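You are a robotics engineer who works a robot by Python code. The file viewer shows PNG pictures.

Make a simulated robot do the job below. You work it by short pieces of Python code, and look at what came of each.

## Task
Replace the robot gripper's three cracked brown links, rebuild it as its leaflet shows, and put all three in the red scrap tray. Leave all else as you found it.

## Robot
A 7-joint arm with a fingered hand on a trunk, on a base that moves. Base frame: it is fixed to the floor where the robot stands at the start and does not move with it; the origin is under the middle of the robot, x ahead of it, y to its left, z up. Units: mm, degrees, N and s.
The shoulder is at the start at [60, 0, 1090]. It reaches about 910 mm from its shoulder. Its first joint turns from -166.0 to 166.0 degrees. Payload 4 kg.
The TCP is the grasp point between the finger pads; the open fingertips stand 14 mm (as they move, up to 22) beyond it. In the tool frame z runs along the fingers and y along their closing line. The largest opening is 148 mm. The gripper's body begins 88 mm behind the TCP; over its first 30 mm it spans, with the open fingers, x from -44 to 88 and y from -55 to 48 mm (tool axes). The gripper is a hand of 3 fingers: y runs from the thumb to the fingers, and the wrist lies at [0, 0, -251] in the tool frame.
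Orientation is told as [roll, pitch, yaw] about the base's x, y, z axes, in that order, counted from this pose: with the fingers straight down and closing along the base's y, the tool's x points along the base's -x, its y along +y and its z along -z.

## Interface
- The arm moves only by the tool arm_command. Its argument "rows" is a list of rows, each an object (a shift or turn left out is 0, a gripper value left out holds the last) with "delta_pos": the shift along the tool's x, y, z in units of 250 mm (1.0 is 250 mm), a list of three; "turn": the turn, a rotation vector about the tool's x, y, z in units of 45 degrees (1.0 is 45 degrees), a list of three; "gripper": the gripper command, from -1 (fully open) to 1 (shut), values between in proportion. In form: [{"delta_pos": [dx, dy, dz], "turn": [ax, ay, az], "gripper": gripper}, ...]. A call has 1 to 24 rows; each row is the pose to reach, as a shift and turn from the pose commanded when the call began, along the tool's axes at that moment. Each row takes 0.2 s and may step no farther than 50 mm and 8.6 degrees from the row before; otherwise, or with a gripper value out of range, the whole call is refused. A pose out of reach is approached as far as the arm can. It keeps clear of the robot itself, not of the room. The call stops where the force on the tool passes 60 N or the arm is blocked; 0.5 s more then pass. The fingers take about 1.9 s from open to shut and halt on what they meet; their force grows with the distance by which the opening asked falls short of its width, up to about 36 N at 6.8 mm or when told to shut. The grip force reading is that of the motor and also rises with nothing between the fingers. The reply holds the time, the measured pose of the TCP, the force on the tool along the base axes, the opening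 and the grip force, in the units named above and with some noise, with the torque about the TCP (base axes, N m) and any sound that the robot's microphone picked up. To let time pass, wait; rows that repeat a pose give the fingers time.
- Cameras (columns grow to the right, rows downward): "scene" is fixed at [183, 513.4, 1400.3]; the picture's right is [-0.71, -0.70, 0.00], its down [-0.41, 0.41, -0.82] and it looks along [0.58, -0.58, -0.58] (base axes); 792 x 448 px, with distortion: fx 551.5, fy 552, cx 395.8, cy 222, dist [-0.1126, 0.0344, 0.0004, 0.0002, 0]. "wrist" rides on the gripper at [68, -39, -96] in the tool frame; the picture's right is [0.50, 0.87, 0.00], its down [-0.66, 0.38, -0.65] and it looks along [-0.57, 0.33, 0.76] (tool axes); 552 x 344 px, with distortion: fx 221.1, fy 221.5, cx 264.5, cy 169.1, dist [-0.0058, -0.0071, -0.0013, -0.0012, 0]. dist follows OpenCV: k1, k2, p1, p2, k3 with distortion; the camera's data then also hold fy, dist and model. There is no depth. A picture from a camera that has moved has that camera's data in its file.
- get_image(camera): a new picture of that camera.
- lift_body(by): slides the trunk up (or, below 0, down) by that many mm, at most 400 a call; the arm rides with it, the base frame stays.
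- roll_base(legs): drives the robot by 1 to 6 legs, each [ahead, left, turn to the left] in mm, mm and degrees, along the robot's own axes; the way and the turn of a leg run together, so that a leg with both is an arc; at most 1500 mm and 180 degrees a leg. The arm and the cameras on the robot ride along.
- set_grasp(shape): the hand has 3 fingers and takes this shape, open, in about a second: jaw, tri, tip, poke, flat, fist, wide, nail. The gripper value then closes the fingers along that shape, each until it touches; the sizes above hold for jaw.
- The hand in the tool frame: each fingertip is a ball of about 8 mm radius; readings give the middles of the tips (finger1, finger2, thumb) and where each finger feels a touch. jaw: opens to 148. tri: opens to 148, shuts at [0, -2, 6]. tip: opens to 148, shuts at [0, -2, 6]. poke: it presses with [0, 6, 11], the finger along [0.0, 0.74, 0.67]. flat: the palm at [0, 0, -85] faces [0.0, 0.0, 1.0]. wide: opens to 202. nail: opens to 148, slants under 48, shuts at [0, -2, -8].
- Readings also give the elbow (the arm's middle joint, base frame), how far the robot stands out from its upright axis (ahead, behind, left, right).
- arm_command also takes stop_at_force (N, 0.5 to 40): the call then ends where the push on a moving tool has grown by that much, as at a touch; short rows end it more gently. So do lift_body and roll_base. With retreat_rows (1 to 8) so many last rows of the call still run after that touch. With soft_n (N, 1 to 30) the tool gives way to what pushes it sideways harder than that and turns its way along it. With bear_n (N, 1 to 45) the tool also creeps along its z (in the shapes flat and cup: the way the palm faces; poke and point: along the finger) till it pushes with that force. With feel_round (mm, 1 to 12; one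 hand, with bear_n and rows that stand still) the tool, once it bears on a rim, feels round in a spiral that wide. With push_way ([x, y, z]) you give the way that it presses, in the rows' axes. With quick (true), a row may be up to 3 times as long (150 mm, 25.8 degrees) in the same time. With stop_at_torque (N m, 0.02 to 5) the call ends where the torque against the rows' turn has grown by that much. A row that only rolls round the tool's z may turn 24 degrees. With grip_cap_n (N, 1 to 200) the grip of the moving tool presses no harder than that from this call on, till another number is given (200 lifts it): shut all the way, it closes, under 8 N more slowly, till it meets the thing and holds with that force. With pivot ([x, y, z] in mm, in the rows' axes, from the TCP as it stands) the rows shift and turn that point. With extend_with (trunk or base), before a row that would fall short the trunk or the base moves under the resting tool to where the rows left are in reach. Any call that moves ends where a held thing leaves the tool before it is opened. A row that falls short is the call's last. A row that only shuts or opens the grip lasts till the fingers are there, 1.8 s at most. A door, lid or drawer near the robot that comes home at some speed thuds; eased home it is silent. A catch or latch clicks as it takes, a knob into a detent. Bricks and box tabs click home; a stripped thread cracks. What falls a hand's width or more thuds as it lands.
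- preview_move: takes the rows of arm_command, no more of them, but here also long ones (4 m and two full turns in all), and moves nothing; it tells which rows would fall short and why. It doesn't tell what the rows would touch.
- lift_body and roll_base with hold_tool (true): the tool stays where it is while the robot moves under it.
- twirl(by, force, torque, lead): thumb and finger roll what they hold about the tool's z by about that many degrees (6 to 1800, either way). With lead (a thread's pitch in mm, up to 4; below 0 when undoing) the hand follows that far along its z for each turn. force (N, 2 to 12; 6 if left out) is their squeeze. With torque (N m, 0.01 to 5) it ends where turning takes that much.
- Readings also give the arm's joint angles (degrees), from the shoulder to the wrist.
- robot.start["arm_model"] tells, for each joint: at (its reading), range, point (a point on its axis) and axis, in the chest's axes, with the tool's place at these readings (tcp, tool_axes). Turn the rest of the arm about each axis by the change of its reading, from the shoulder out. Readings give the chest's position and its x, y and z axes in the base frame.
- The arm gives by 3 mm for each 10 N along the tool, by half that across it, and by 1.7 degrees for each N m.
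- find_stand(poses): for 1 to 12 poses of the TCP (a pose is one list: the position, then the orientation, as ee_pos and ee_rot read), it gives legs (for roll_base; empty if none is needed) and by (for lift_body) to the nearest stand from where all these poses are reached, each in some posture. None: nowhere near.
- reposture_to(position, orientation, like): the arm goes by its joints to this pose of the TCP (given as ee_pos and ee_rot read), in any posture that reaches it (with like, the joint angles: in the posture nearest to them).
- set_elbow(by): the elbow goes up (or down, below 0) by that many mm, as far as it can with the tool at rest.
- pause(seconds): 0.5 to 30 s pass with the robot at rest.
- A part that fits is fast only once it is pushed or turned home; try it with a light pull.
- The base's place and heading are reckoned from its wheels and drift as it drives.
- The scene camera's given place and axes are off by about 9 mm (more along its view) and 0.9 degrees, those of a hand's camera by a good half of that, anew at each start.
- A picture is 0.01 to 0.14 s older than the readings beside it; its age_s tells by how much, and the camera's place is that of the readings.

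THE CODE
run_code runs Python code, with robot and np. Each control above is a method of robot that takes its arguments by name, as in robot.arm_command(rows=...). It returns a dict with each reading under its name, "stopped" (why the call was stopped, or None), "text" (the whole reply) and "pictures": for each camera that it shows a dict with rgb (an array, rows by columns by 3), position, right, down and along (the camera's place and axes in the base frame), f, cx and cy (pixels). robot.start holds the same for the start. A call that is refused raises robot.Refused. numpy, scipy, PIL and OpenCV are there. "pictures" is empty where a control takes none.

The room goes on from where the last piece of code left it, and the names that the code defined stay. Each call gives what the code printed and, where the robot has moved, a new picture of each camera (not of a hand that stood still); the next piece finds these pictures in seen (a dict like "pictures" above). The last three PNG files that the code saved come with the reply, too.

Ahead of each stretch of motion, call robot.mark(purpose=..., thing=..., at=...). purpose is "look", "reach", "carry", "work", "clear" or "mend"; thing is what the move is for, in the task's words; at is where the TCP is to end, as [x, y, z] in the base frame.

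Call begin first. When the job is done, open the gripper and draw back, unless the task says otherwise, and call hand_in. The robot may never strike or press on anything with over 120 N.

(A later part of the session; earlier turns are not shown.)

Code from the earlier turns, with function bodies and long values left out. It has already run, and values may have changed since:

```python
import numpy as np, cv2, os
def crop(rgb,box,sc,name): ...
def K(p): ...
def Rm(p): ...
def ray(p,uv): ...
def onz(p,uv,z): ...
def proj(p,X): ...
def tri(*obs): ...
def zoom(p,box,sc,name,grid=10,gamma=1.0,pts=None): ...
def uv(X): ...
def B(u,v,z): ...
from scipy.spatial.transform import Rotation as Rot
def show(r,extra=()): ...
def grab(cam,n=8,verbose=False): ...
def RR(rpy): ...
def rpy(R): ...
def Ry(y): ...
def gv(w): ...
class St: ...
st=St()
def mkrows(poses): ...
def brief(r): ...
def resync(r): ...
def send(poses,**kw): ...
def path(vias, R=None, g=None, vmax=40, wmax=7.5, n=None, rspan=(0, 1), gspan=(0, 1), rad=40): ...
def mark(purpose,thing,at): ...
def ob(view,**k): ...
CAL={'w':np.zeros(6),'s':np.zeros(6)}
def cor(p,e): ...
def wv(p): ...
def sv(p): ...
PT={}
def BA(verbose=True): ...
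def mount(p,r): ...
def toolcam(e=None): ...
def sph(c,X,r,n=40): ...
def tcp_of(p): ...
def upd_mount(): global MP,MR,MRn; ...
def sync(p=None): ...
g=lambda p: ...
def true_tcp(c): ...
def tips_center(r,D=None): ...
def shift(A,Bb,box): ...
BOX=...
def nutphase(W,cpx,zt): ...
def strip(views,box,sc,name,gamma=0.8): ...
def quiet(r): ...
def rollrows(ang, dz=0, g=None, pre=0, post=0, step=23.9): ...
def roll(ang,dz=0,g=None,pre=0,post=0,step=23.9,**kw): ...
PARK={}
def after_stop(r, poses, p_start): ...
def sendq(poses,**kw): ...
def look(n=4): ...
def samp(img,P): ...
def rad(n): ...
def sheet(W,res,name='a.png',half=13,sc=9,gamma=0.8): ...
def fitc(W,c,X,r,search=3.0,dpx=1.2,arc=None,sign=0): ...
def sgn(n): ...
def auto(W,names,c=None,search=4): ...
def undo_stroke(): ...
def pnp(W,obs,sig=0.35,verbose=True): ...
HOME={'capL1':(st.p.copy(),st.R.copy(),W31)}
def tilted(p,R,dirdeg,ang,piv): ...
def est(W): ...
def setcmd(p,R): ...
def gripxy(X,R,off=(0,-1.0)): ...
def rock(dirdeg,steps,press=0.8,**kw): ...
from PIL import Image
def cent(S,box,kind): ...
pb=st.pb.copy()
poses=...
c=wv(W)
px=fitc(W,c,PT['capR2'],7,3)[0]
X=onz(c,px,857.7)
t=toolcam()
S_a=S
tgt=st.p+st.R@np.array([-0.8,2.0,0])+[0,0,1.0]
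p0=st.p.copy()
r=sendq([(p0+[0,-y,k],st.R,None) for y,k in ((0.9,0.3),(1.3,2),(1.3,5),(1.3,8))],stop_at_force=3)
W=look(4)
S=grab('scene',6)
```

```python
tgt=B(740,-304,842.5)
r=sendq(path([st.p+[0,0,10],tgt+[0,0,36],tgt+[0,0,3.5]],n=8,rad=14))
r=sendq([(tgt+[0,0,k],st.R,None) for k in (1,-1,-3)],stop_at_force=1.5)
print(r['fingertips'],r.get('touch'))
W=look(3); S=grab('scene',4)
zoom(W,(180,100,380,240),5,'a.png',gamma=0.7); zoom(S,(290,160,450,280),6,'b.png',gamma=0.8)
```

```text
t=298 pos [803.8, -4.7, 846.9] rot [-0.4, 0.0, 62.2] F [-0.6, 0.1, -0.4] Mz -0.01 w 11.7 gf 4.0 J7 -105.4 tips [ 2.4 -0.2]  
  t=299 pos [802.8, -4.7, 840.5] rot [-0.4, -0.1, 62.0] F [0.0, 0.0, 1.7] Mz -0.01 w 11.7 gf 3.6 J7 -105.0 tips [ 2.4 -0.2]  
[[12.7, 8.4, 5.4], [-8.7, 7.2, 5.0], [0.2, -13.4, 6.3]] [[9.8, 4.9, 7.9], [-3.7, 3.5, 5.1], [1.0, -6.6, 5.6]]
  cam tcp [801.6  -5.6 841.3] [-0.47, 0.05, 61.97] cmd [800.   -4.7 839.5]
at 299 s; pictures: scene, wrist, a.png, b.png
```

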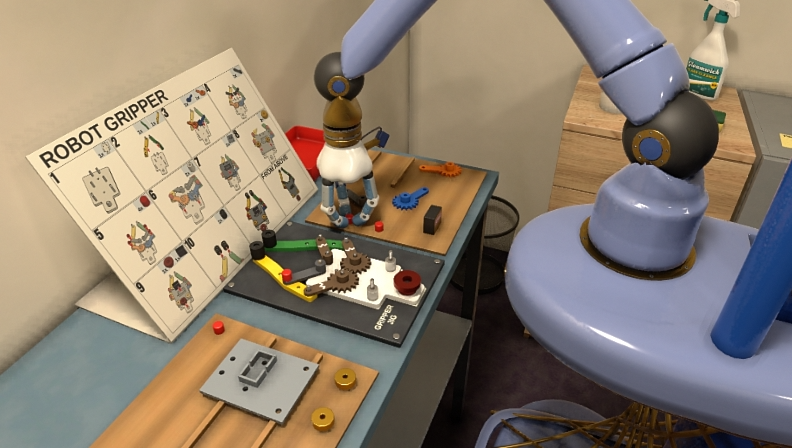

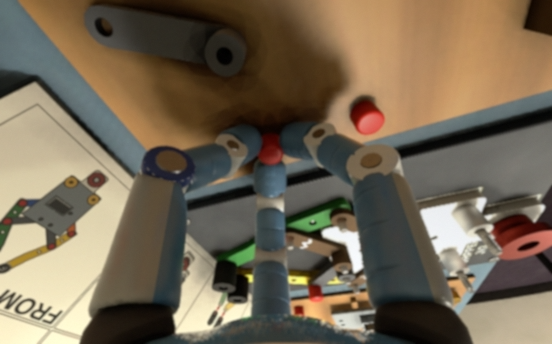

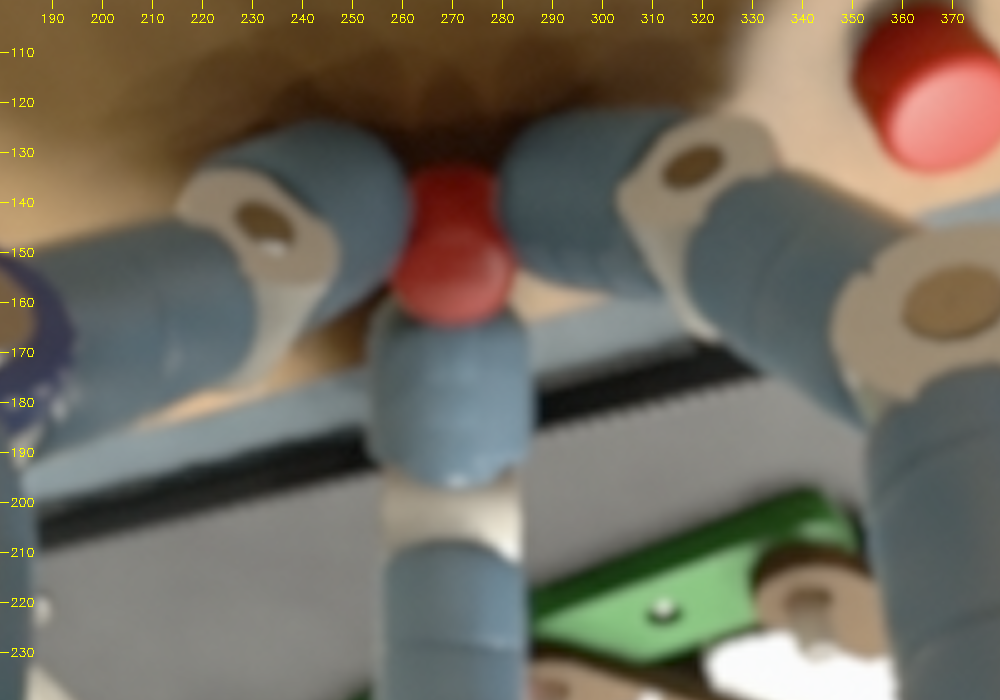

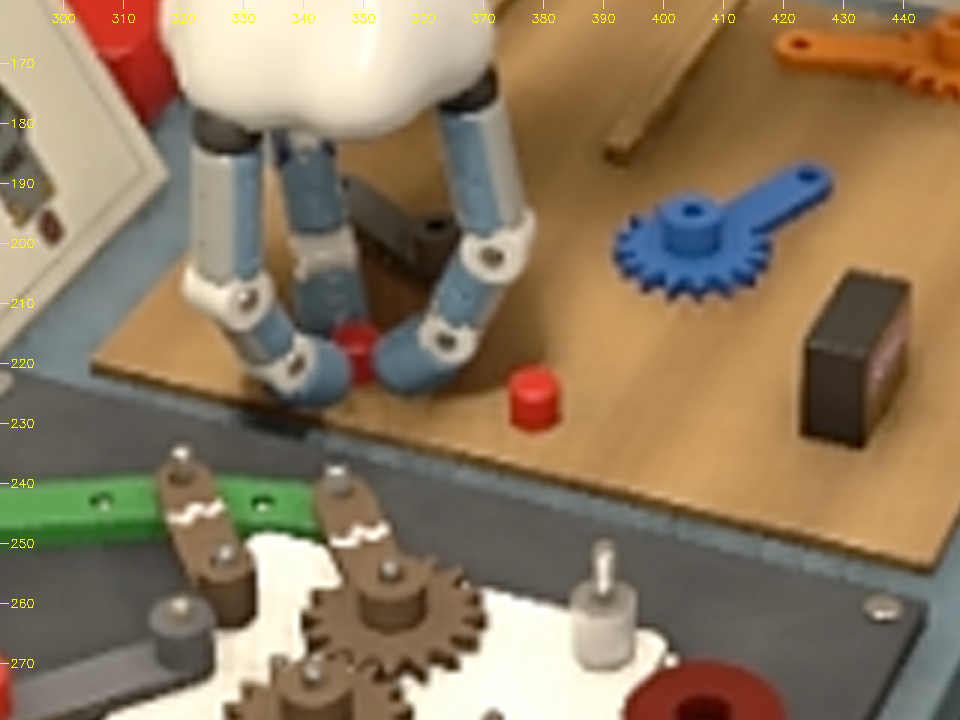

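```python
def mkrows(poses):
    rows=[]; prev=np.zeros(3)
    for p,R,g in poses:
        rv=Rot.from_matrix(st.R.T@R).as_rotvec(degrees=True); a=np.linalg.norm(rv)
        if a>1e-6:
            alt=rv-360*rv/a
            if np.linalg.norm(alt-prev)<np.linalg.norm(rv-prev): rv=alt
        prev=rv
        d={'delta_pos':[float(x) for x in st.R.T@(np.array(p)-st.p)/250],'turn':[float(x) for x in rv/45]}
        if g is not None: d['gripper']=float(g)
        rows.append(d)
    return rows
def ease(t,a=0.25):
    t=float(np.clip(t,0,1)); v=1/(1-a); return v*t*t/(2*a) if t<a else (1-v*(1-t)**2/(2*a) if t>1-a else v*(t-a/2))
def tiltR(dirdeg,ang):
    # fingers point outward along dirdeg (bench frame) by ang
    a=np.radians(dirdeg+22); return Rot.from_rotvec(-np.radians(ang)*np.cross([0,0,1],[np.cos(a),np.sin(a),0])).as_matrix()
def fly(vias,yaw,n,g=None,rspan=(0,1),gspan=(0,1),rad=40,T=None):
    # like path(), but with the yaw counted through and an optional lean T
    ps=path(vias,g=g,n=n,gspan=gspan,rad=rad); T0=st.R@Ry(st.yaw).T; T=np.eye(3) if T is None else T
    r0=Rot.from_matrix(T0).as_rotvec(); r1=Rot.from_matrix(T).as_rotvec(); out=[]
    for i,(p,_,gg) in enumerate(ps):
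        e=ease(((i+1)/len(ps)-rspan[0])/(rspan[1]-rspan[0]))
        out.append((p,Rot.from_rotvec(r0+(r1-r0)*e).as_matrix()@Ry(st.yaw+(yaw-st.yaw)*e),gg))
    return out
def steps(poses):
    P=[(st.p,st.R)]+[(p,R) for p,R,_ in poses]
    return max(np.linalg.norm(a[0]-b[0]) for a,b in zip(P,P[1:])),max(np.degrees(Rot.from_matrix(a[1].T@b[1]).magnitude()) for a,b in zip(P,P[1:]))
def go(vias,yaw,n,**kw):
    ck={k:kw.pop(k) for k in list(kw) if k in('stop_at_force','grip_cap_n','extend_with')}
    ps=fly(vias,yaw,n,**kw); d,a=steps(ps)
    if d>49.5 or a>8.5: ck['quick']=True
    print('  steps',round(d,1),round(a,1)); r=sendq(ps,**ck); st.yaw=yaw; return r
PARK['capR2']=(st.p+[0,0,1],st.R.copy())
p0=st.p.copy()
mark('clear','red cap of the right plain link',p0+[0,0,25])
r=sendq([(p0+[0,0,1],st.R,gv(15)),(p0+[0,0,1],st.R,gv(20)),(p0+[0,0,2],st.R,gv(24)),(p0+[0,0,7],st.R,gv(25))])
st.yaw=62
R=Ry(-140); tgt=np.r_[gripxy(PT['hGL'],R),884.0]
mark('reach','left brown gear link',np.r_[tgt[:2],859])
ps=fly([p0+[0,0,70],tgt+[0,0,26],tgt],-140,18,g=gv(27),rspan=(0.1,0.92),rad=30); print(steps(ps))
print(robot.preview_move(rows=mkrows(ps))['text'])
```

```text
t=301 pos [802.7, -5.7, 847.8] rot [-0.4, -0.1, 62.0] F [0.0, -0.3, -0.5] Mz 0.01 w 23.3 gf 0.1 J7 -105.4 tips [0.3 0.3]  
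(np.float64(17.53700570278243), np.float64(18.24751580849144))
every row is in reach
fingertips at the last pose, as now bent (base frame): [[707.0, 118.0, 878.0], [680.0, 96.0, 878.0], [673.0, 130.0, 878.0]]
at 301 s; pictures: scene, wrist
```

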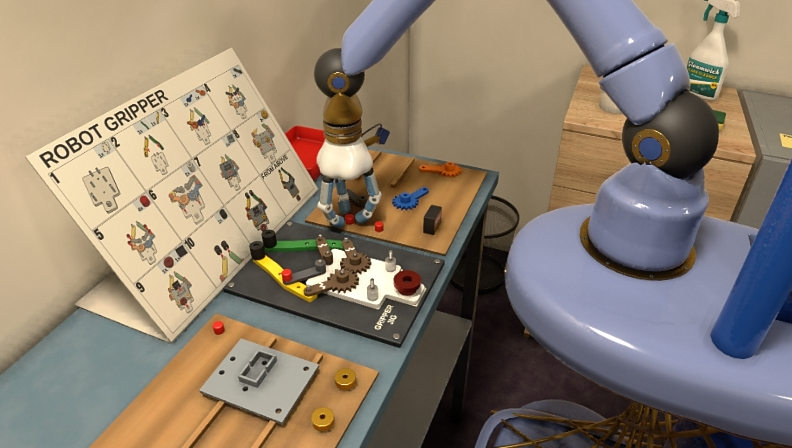

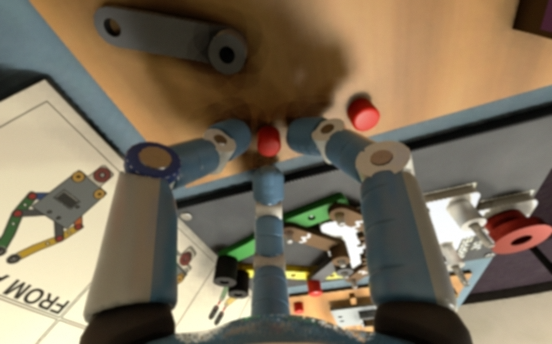

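```python
r=sendq(ps,quick=True); st.yaw=-140
W=look(6); S=grab('scene',4)
c=wv(W); names=['hGL','hL','hR','capL2','padL','padR','scr_fl','scr_fr','scr_nl','bL_fr']
print({n:proj(c,PT[n])[0].round(1).tolist() for n in names})
zoom(W,(120,0,420,210),4,'a.png',gamma=0.8,pts=proj(c,[PT[n] for n in names]),grid=20)
```

```text
t=305 pos [684.9, 116.1, 883.1] rot [0.4, 0.1, -140.1] F [0.0, -0.3, -1.0] Mz -0.02 w 24.8 gf 0.0 J7 86.9 tips [-0.1 -0.1]  
  cam tcp [685.7 116.8 882.4] [0.42, 0.16, -139.97] cmd [683.9 114.2 884. ]
{'hGL': [265.2, 140.1], 'hL': [328.0, 110.7], 'hR': [347.3, 135.7], 'capL2': [347.4, 1.8], 'padL': [544.2, -51.8], 'padR': [551.1, 14.1], 'scr_fl': [431.6, -174.1], 'scr_fr': [526.9, 87.2], 'scr_nl': [114.7, 148.2], 'bL_fr': [228.3, 355.6]}
at 305 s; pictures: scene, wrist, a.png
```

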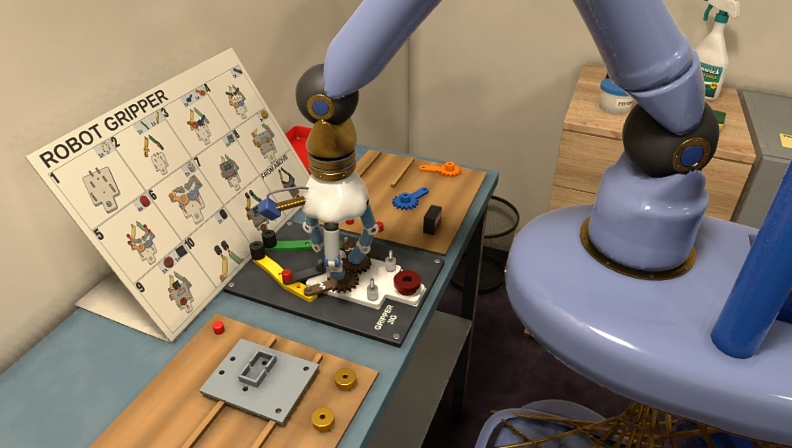

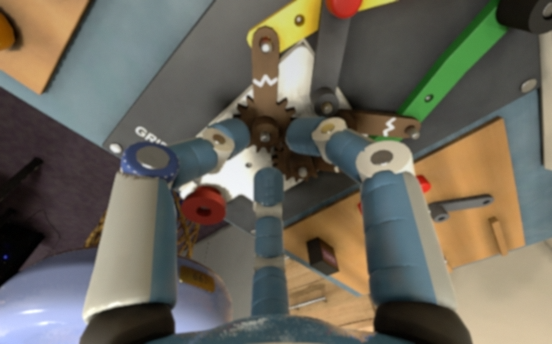

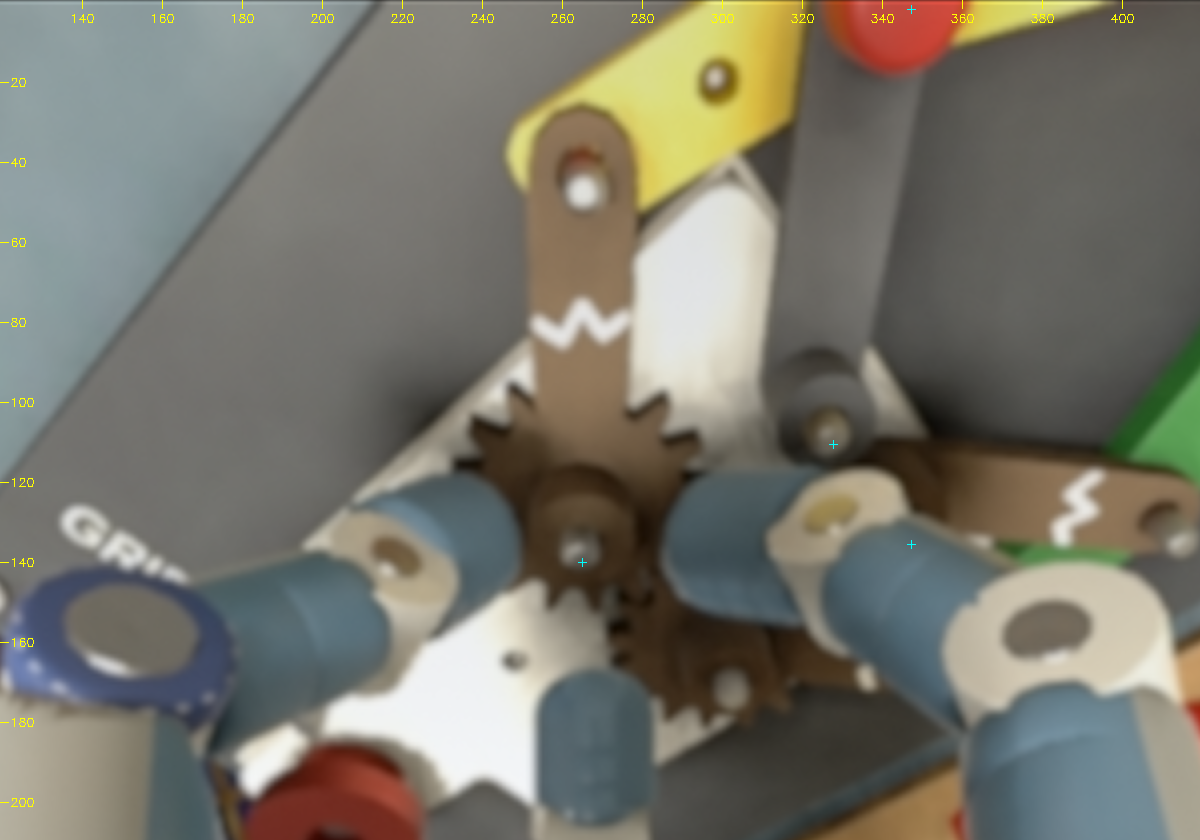

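```python
W_L0=W
c=wv(W); p,R=true_tcp(c); print(p,rpy(R), est(W)[0])
Xh=onz(c,(264.5,134.5),857.6); px,ring=fitc(W,c,Xh,9,3); Xh=onz(c,px,857.6); print(px,uv(Xh))
Xp=onz(c,(264.3,137.0),861); print('pin',uv(Xp))
print('L1 pin top',uv(onz(c,(265,47.5),853)),'hole',uv(onz(c,(265,41.5),844.8)))
print('hL',uv(onz(c,(326.5,108.5),861)),'GR',uv(onz(c,(302.3,171.5),861)),'R2',uv(onz(c,(414.5,134.5),853)))
zoom(W,(235,15,295,75),12,'t1.png',gamma=0.7); zoom(W,(235,100,295,160),12,'t2.png',gamma=0.5,pts=list(ring[::4]))
Image.fromarray(np.hstack([np.array(Image.open('t1.png')),np.array(Image.open('t2.png'))])).save('a.png')
print('in tool',R.T@(Xh-p))
```

```text
[685.7 116.8 882.4] [   0.4    0.2 -140. ] [685.3 116.5 882.7]
[263.8 135.6] [ 676.5 -148.1  857.6]
pin [ 677.5 -147.5  861. ]
L1 pin top [ 712. -110.  853.] hole [ 712.8 -109.2  844.8]
hL [ 718.5 -157.7  861. ] GR [ 678.1 -189.4  861. ] R2 [ 753.7 -221.4  853. ]
in tool [-2.8 -1.5 24.8]
at 305 s; pictures: t1.png, t2.png, a.png
```

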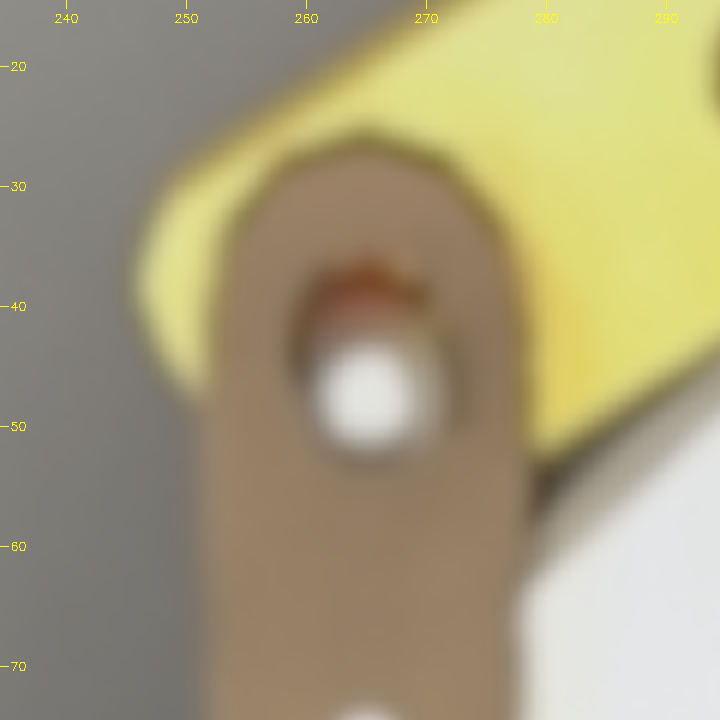

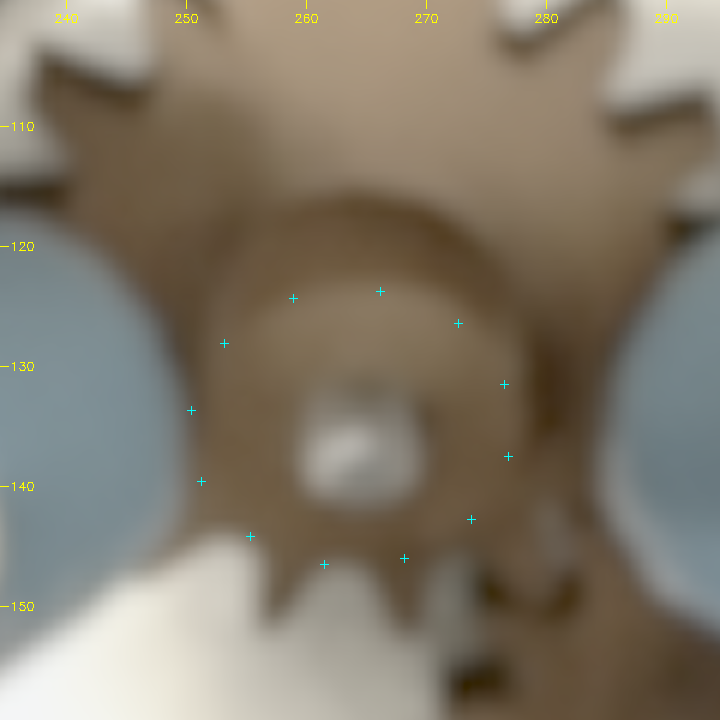

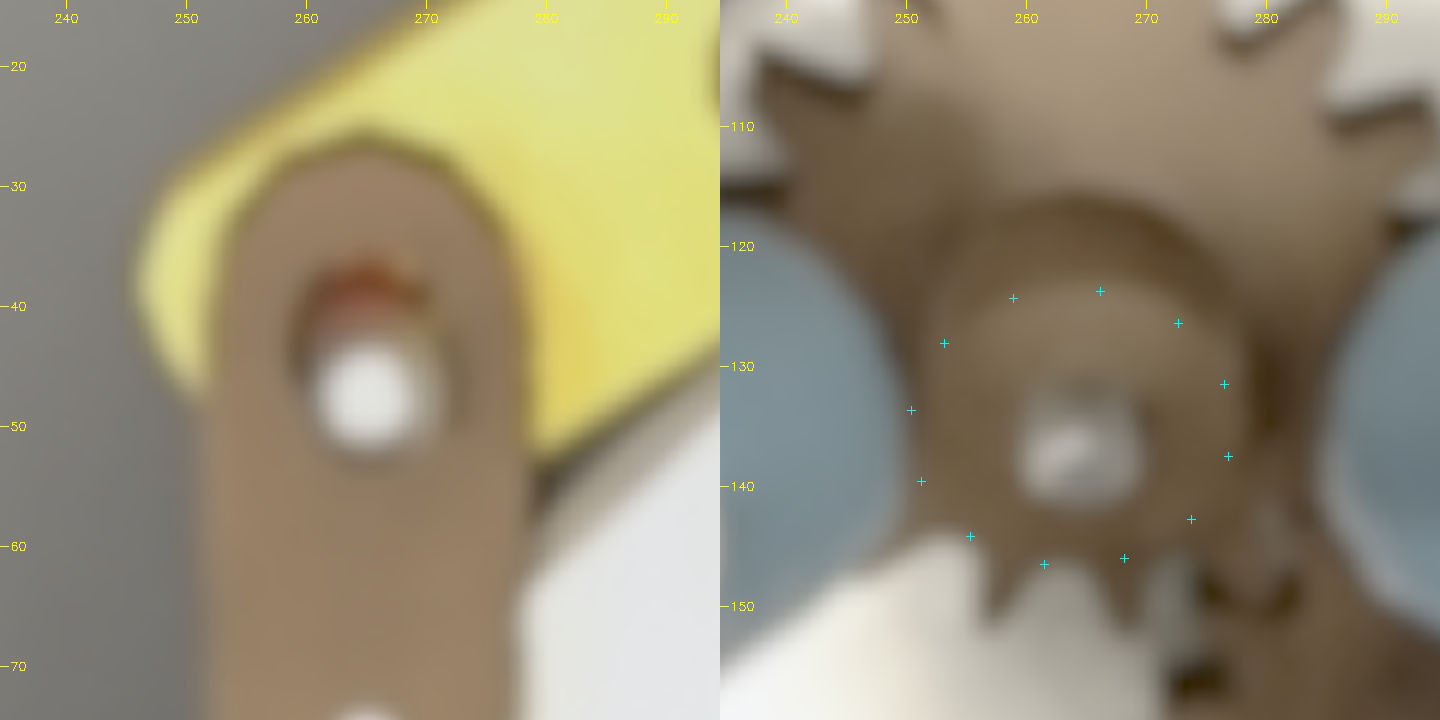

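```python
T=toolcam()
def intool(px,zt): return onz(T,px,zt)
h=intool((264.7,134.3),25.5); print(h)
d=st.R@np.array([h[0]-0,h[1]+1.0,0]); d[2]=0
tgt=st.p+d; tgt[2]=860.6   # the arm sits about 1 mm under its command here
r=sendq(path([tgt+[0,0,10],tgt],n=4,rad=8),stop_at_force=2.5)
W=look(3); W_L1=W
zoom(W,(190,10,350,200),5,'a.png',gamma=0.6,grid=20)
print(r.get('touch'),r['fingertips'])
```

```text
[-2.  -1.3 25.5]
  t=306 pos [684.2, 113.9, 858.8] rot [0.4, 0.0, -140.0] F [0.3, -0.7, -0.8] Mz -0.03 w 24.8 gf 0.0 J7 86.1 tips [-0.1 -0.1]  
  cam tcp [684.2 114.1 859. ] [0.46, 0.13, -139.94] cmd [682.2 113.1 860.6]
None [[17.3, 11.4, 6.3], [-18.1, 10.4, 6.6], [0.3, -20.9, 6.4]]
at 306 s; pictures: scene, wrist, a.png
```

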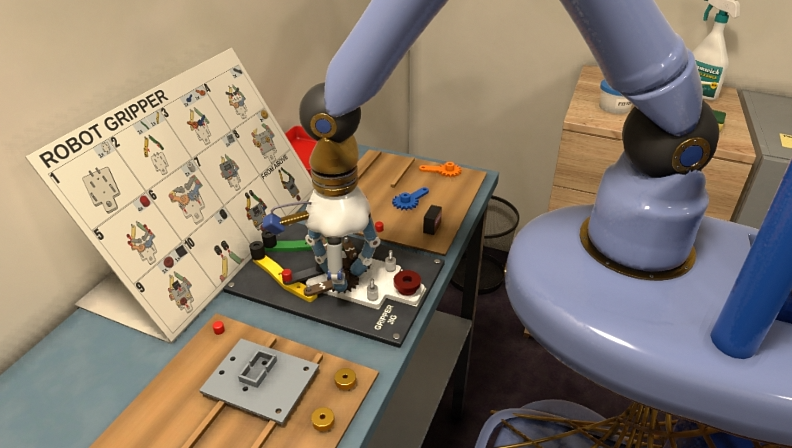

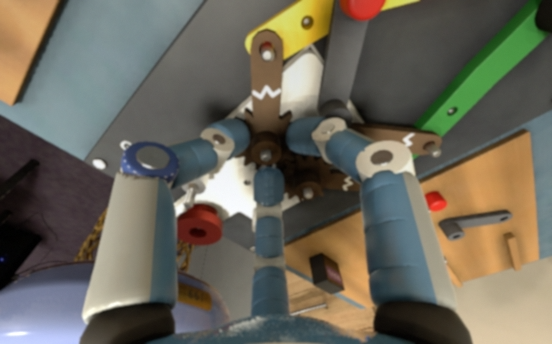

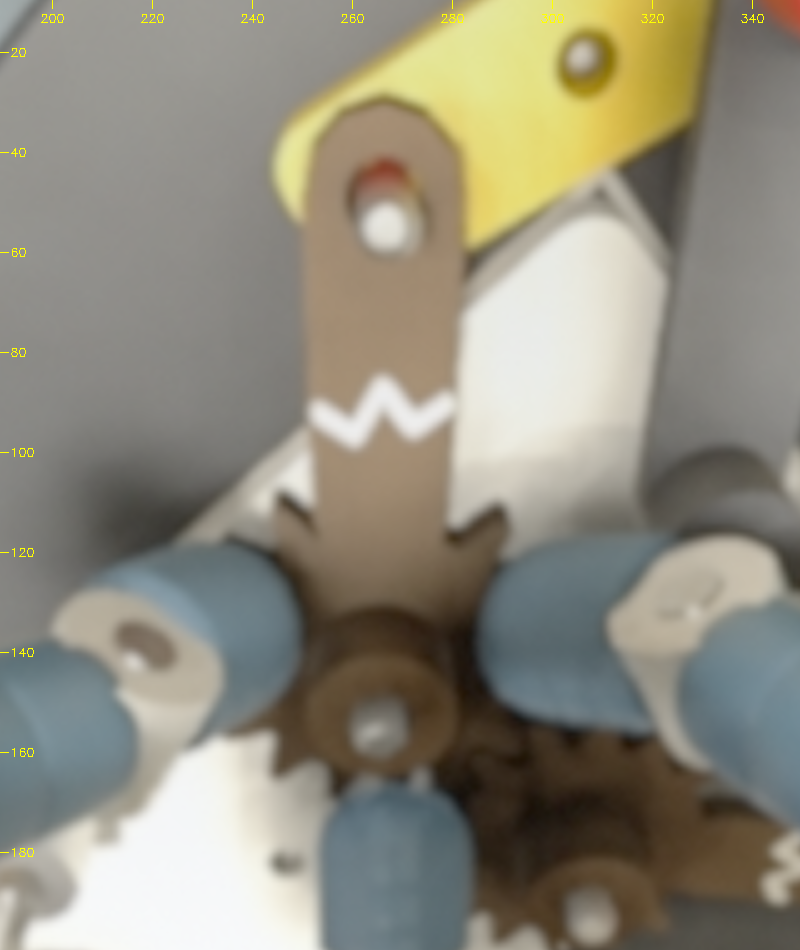

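```python
S_a=grab('scene',6)
print(intool((265.8,152.7),1.8))
p0=st.p+st.R@np.array([-0.2,-0.3,0])
r=sendq([(p0,st.R,1.0)]*2,grip_cap_n=7)
print(r.get('touch'),r['fingertips'])
HOME['GL']=(st.p.copy(),st.R.copy()); W_L2=look(3)
mark('carry','left brown gear link',B(915,-500,852))
r=sendq([(p0+[0,0,k],st.R,None) for k in (1.5,4,7,7,7)],stop_at_force=3)
W=look(3); S=grab('scene',6)
print({k:shift(S_a,S,BOX[k]) for k in ('padL','capL2','padR','knob')})
zoom(W,(190,10,350,200),5,'a.png',gamma=0.6,grid=20); zoom(S,(240,200,420,320),6,'b.png',gamma=0.7)
```

```text
[ 0.4 -2.1  1.8]
  t=308 pos [682.2, 113.8, 858.6] rot [0.4, 0.1, -140.0] F [0.0, 1.7, -0.3] Mz 0.03 w 11.5 gf 6.7 J7 86.2 tips [0.3 0.2]  
[[6.9, 3.7, 6.6], [-7.3, 2.9, 6.8], [0.0, -9.0, 6.0]] [[12.5, 6.9, 6.2], [-11.8, 7.0, 6.0], [-0.7, -13.7, 6.3]]
  cam tcp [683.2 114.  860.3] [0.46, 0.21, -139.97] cmd [681.9 113.2 860.6]
  t=309 pos [683.0, 113.8, 868.2] rot [0.4, 0.1, -140.1] F [0.21, -0.15, -0.16] Mz -0.01 w 10.7 gf 7.5 J7 86.3 tips [-0.5 -1.6]  
  cam tcp [683.7 114.  867.2] [0.39, 0.24, -139.97] cmd [681.9 113.2 867.6]
{'padL': [-0.03, -0.03, 1.0], 'capL2': [-0.02, -0.04, 1.0], 'padR': [-0.1, 0.45, 0.76], 'knob': [0.01, 0.0, 1.0]}
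at 309 s; pictures: scene, wrist, a.png, b.png
```

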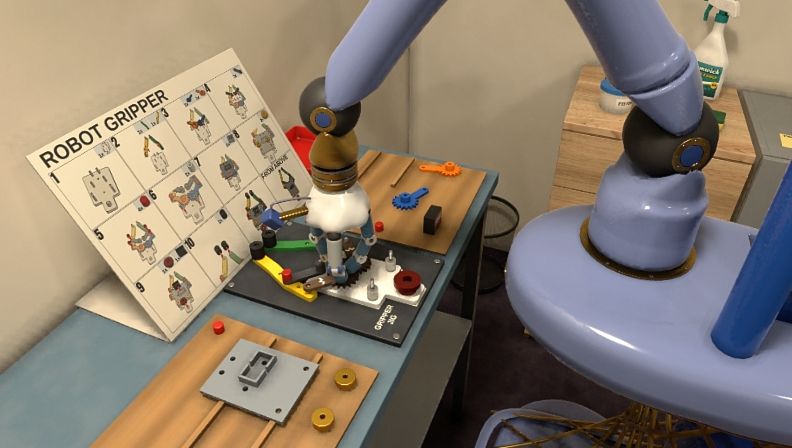

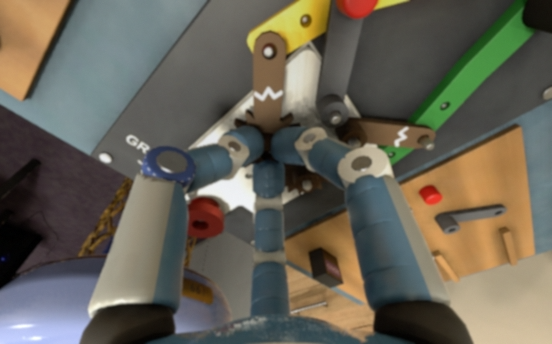

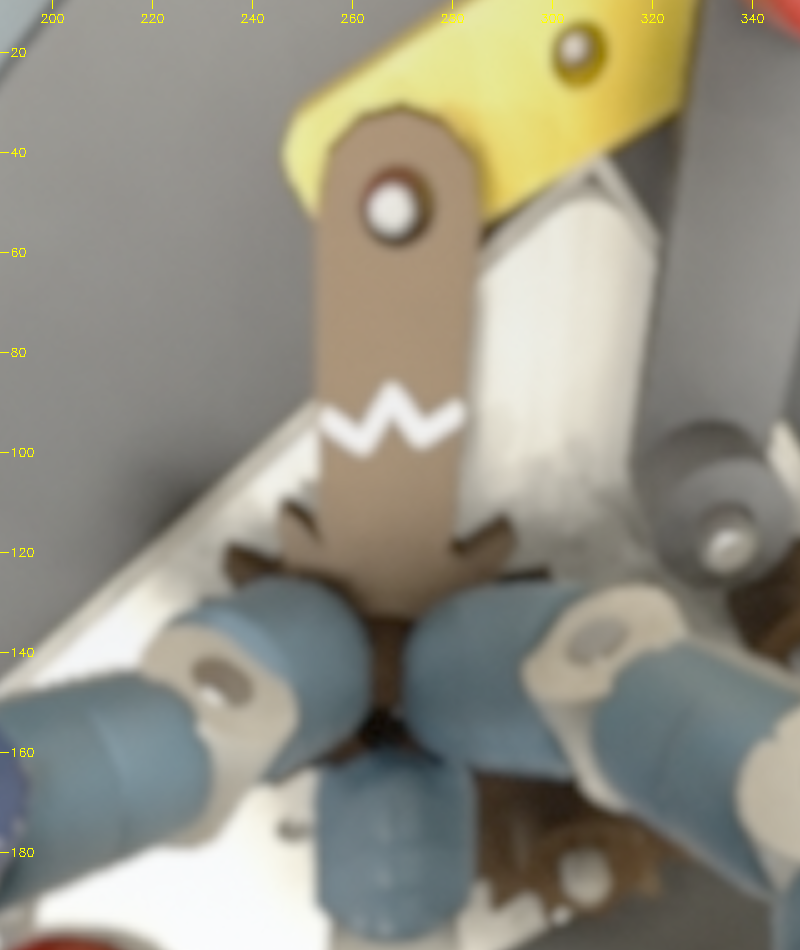

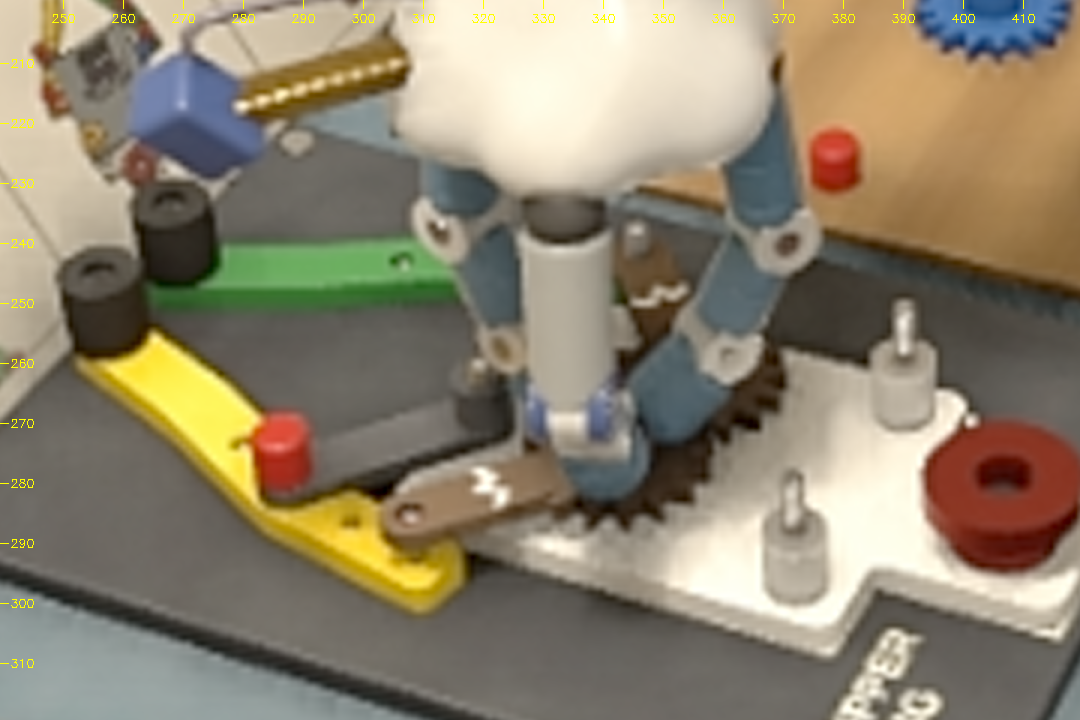

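```python
print(r['fingertips'],r.get('touch'))
ims=[]
for WW in (W_L1,W_L2,W):
    zoom(WW,(235,110,305,190),8,'t.png',gamma=0.45); ims.append(np.array(Image.open('t.png')))
Image.fromarray(np.hstack(ims)).save('a.png')
W3=grab('wrist',6); print(shift(W,W3,(250,80,286,105)),shift(W_L2,W3,(250,80,286,105)),shift(W_L1,W_L2,(250,80,286,105)))
```

```text
[[7.8, 5.9, 5.0], [-8.9, 5.7, 3.7], [-0.6, -12.7, 4.6]] [[7.0, 4.5, 5.5], [-8.0, 3.0, 6.3], [0.4, -8.6, 4.4]]
[0.0, 0.0, 1.0] [-0.55, -0.03, 0.89] [2.63, 1.44, 1.0]
at 309 s; pictures: t.png, a.png
```

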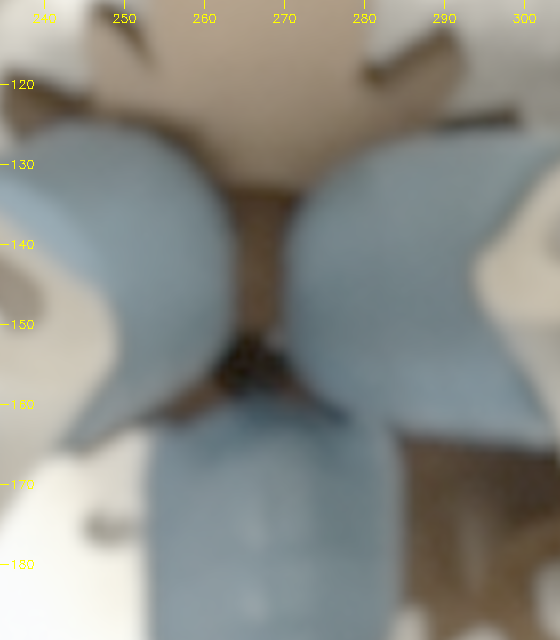

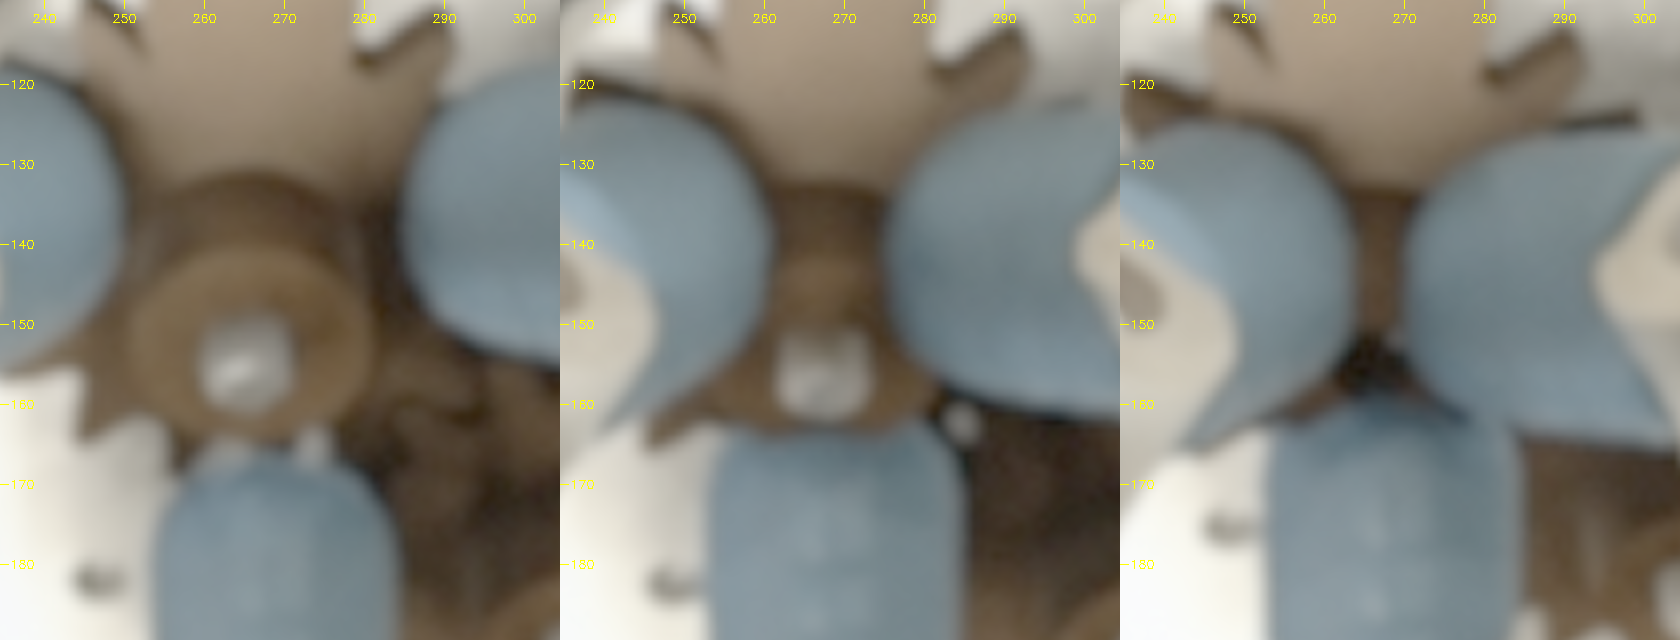

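```python
r=sendq([(p0+[0,0,k],st.R,None) for k in (9,13,18,23,28,32)],grip_cap_n=4.5,stop_at_force=3)
print(r['fingertips'],r.get('touch'))
W=look(4); S=grab('scene',6); W_L3=W
print({k:shift(S_a,S,BOX[k]) for k in ('padL','capL2','padR','knob')},shift(W_L2,W,(254,80,282,105)))
zoom(W,(190,10,350,200),5,'a.png',gamma=0.6,grid=20); zoom(S,(240,200,420,320),6,'b.png',gamma=0.7)
```

```text
t=311 pos [684.5, 112.7, 890.9] rot [0.4, 0.1, -140.0] F [0.7, 0.0, -0.3] Mz 0.0 w 11.1 gf 4.1 J7 86.8 tips [-1.  -1.3]  
[[9.0, 4.2, 4.7], [-9.5, 6.3, 3.6], [-0.6, -12.7, 4.6]] [[7.6, 3.2, 4.9], [-8.1, 3.1, 3.2], [-0.2, -9.7, 5.5]]
  cam tcp [684.8 114.6 890.9] [0.51, 0.23, -139.9] cmd [681.9 113.2 892.6]
{'padL': [-0.03, -0.03, 1.0], 'capL2': [0.02, -0.02, 1.0], 'padR': [-0.32, 1.69, 0.61], 'knob': [-0.03, -0.02, 1.0]} [-0.82, 0.03, 0.97]
at 311 s; pictures: scene, wrist, a.png, b.png
```

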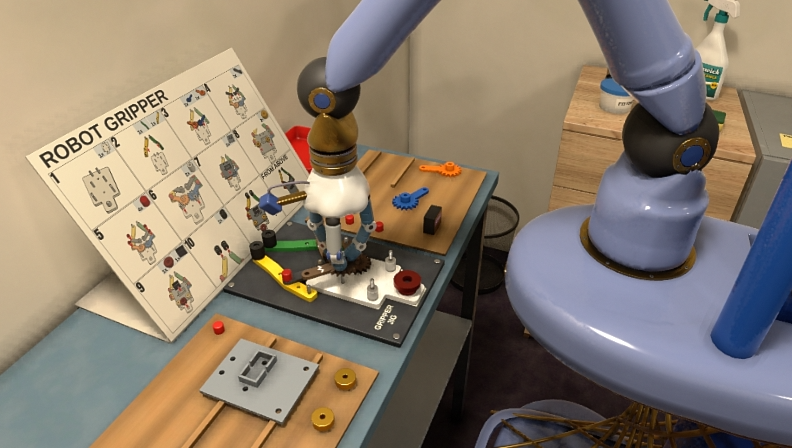

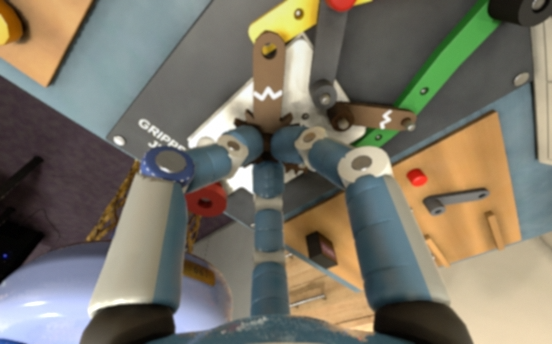

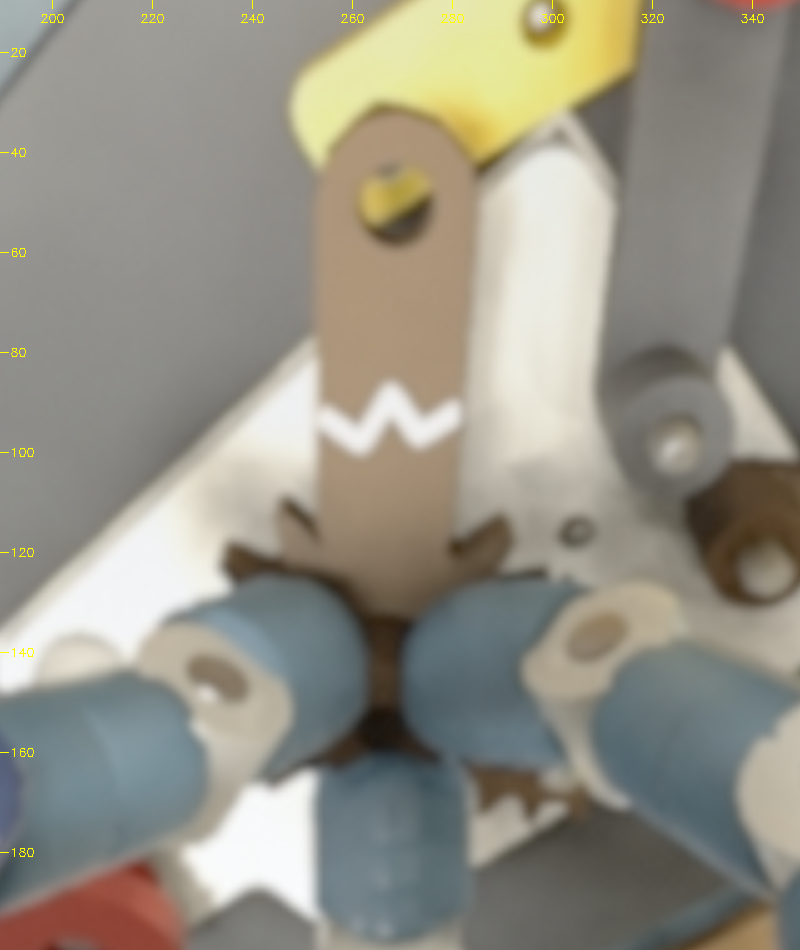

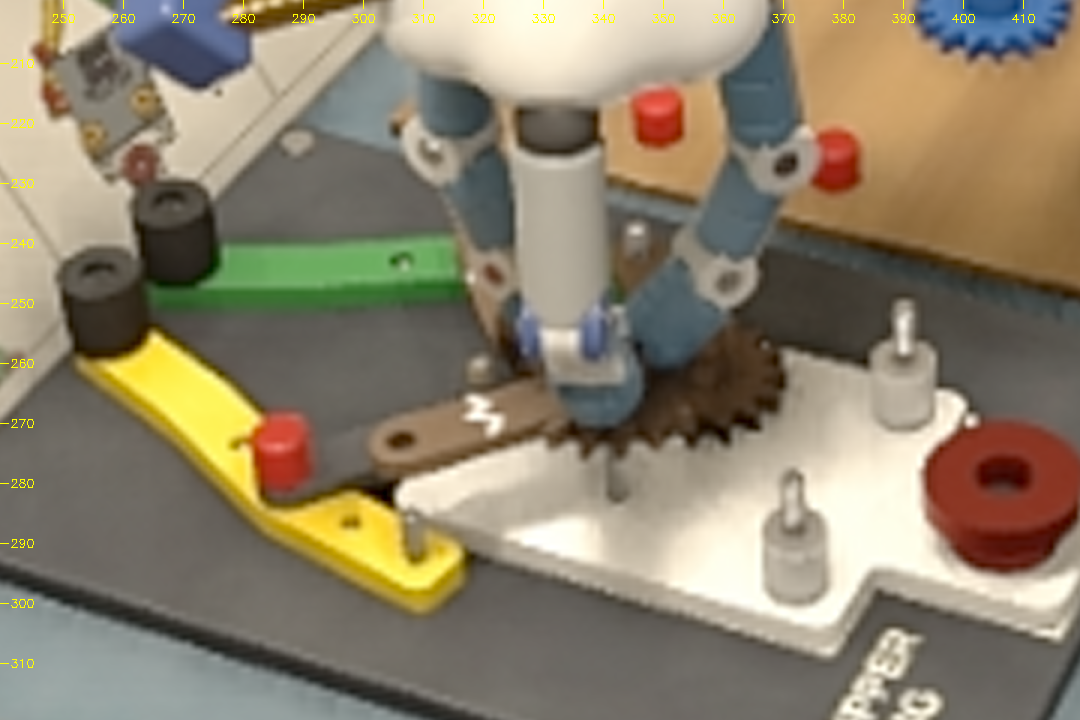

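```python
for lean,tg in ((0,B(910,-508,850)),(4,B(910,-508,850)),(7,B(912,-508,850))):
    ps=fly([st.p+[0,0,25],B(785,-420,925),tg+[0,0,60],tg],-174.6,20,T=tiltR(-19,lean),rspan=(0.15,0.85))
    print(lean,steps(ps),robot.preview_move(rows=mkrows(ps))['text'])
c=CAL['cams']['S']
tr=[B(868,-399,855),B(990,-399,855),B(990,-550,855),B(868,-550,855)]
zoom(S,(270,110,370,190),9,'a.png',pts=proj(c,tr))
```

```text
0 (np.float64(33.919805185978724), np.float64(3.2952380952381266)) every row is in reach
fingertips at the last pose, as now bent (base frame): [[1046.0, -134.0, 848.0], [1027.0, -137.0, 849.0], [1035.0, -118.0, 848.0]]
4 (np.float64(33.919805185978724), np.float64(3.3171793463729973)) every row is in reach
fingertips at the last pose, as now bent (base frame): [[1046.0, -134.0, 849.0], [1027.0, -137.0, 849.0], [1036.0, -118.0, 848.0]]
7 (np.float64(34.02399948943375), np.float64(3.361980968668382)) every row is in reach
fingertips at the last pose, as now bent (base frame): [[1048.0, -133.0, 850.0], [1029.0, -136.0, 848.0], [1038.0, -117.0, 848.0]]
at 311 s; pictures: scene, wrist, a.png
```

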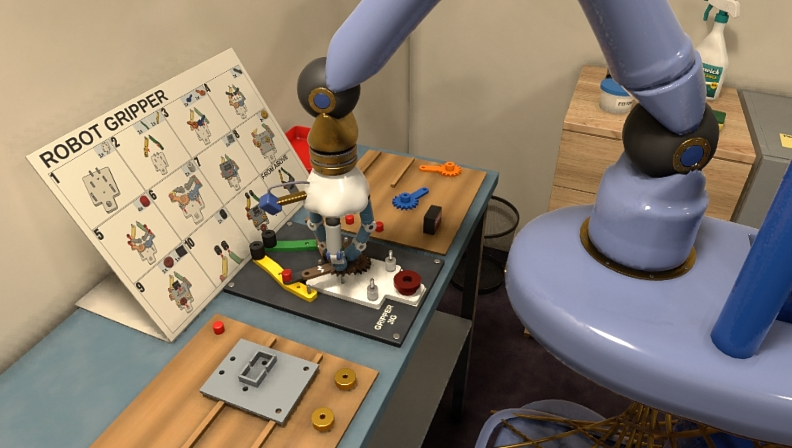

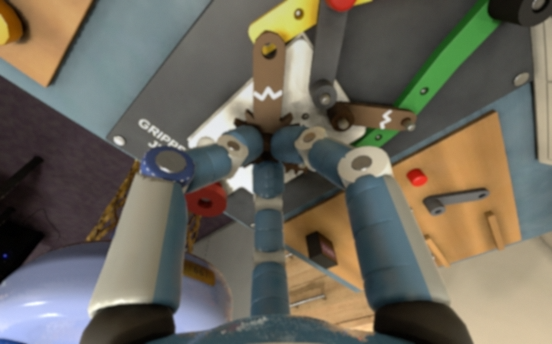

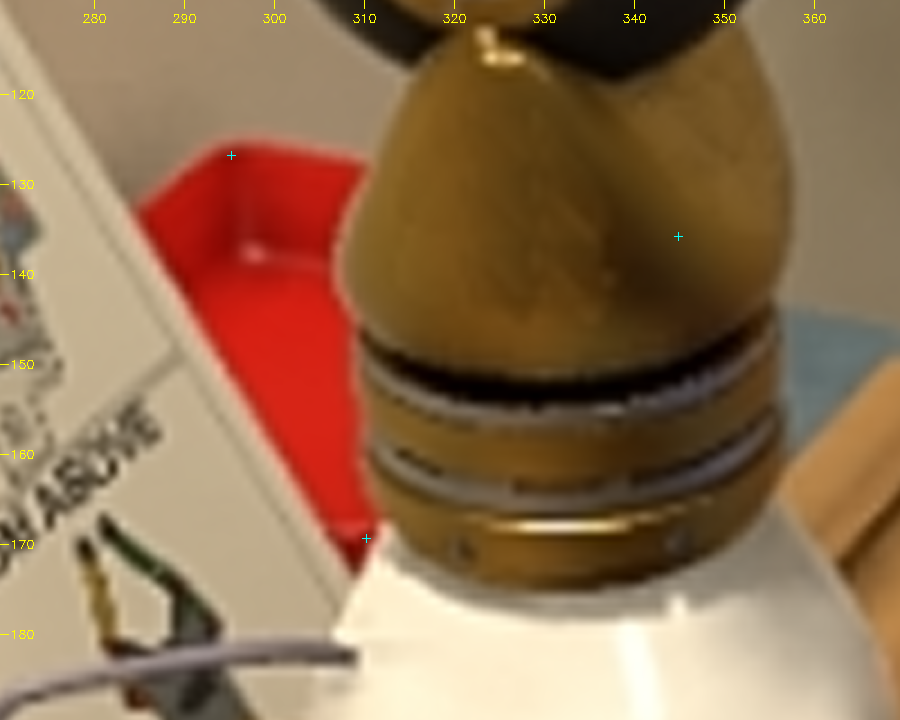

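```python
tg=B(910,-506,850)
mark('carry','left brown gear link',tg)
r=go([st.p+[0,0,25],B(785,-420,925),tg+[0,0,72],tg+[0,0,48]],-174.6,18,T=tiltR(-19,3),rspan=(0.15,0.9))
W=look(3); S=grab('scene',3); W_T0=W
c=wv(W)
zoom(W,(0,0,552,344),2,'a.png',gamma=0.8,grid=50,pts=proj(c,tr)); zoom(S,(270,90,400,190),8,'b.png')
print(r['fingertips'],r['joint angles'])
```

```text
steps 35.2 3.4
  t=315 pos [1036.3, -127.9, 900.5] rot [0.4, 3.3, -174.4] F [-0.1, -0.5, 0.3] Mz 0.02 w 11.8 gf 4.6 J7 82.8 tips [ 0. -1.]  
  cam tcp [1036.1 -128.4  900.4] [0.46, 3.44, -174.47] cmd [1033.3 -128.3  898. ]
[[9.2, 5.7, 4.0], [-9.4, 5.3, 4.2], [0.0, -12.4, 4.8]] [12.1, 69.1, -18.6, 33.0, 17.6, 76.0, 82.8]
at 315 s; pictures: scene, wrist, a.png, b.png
```

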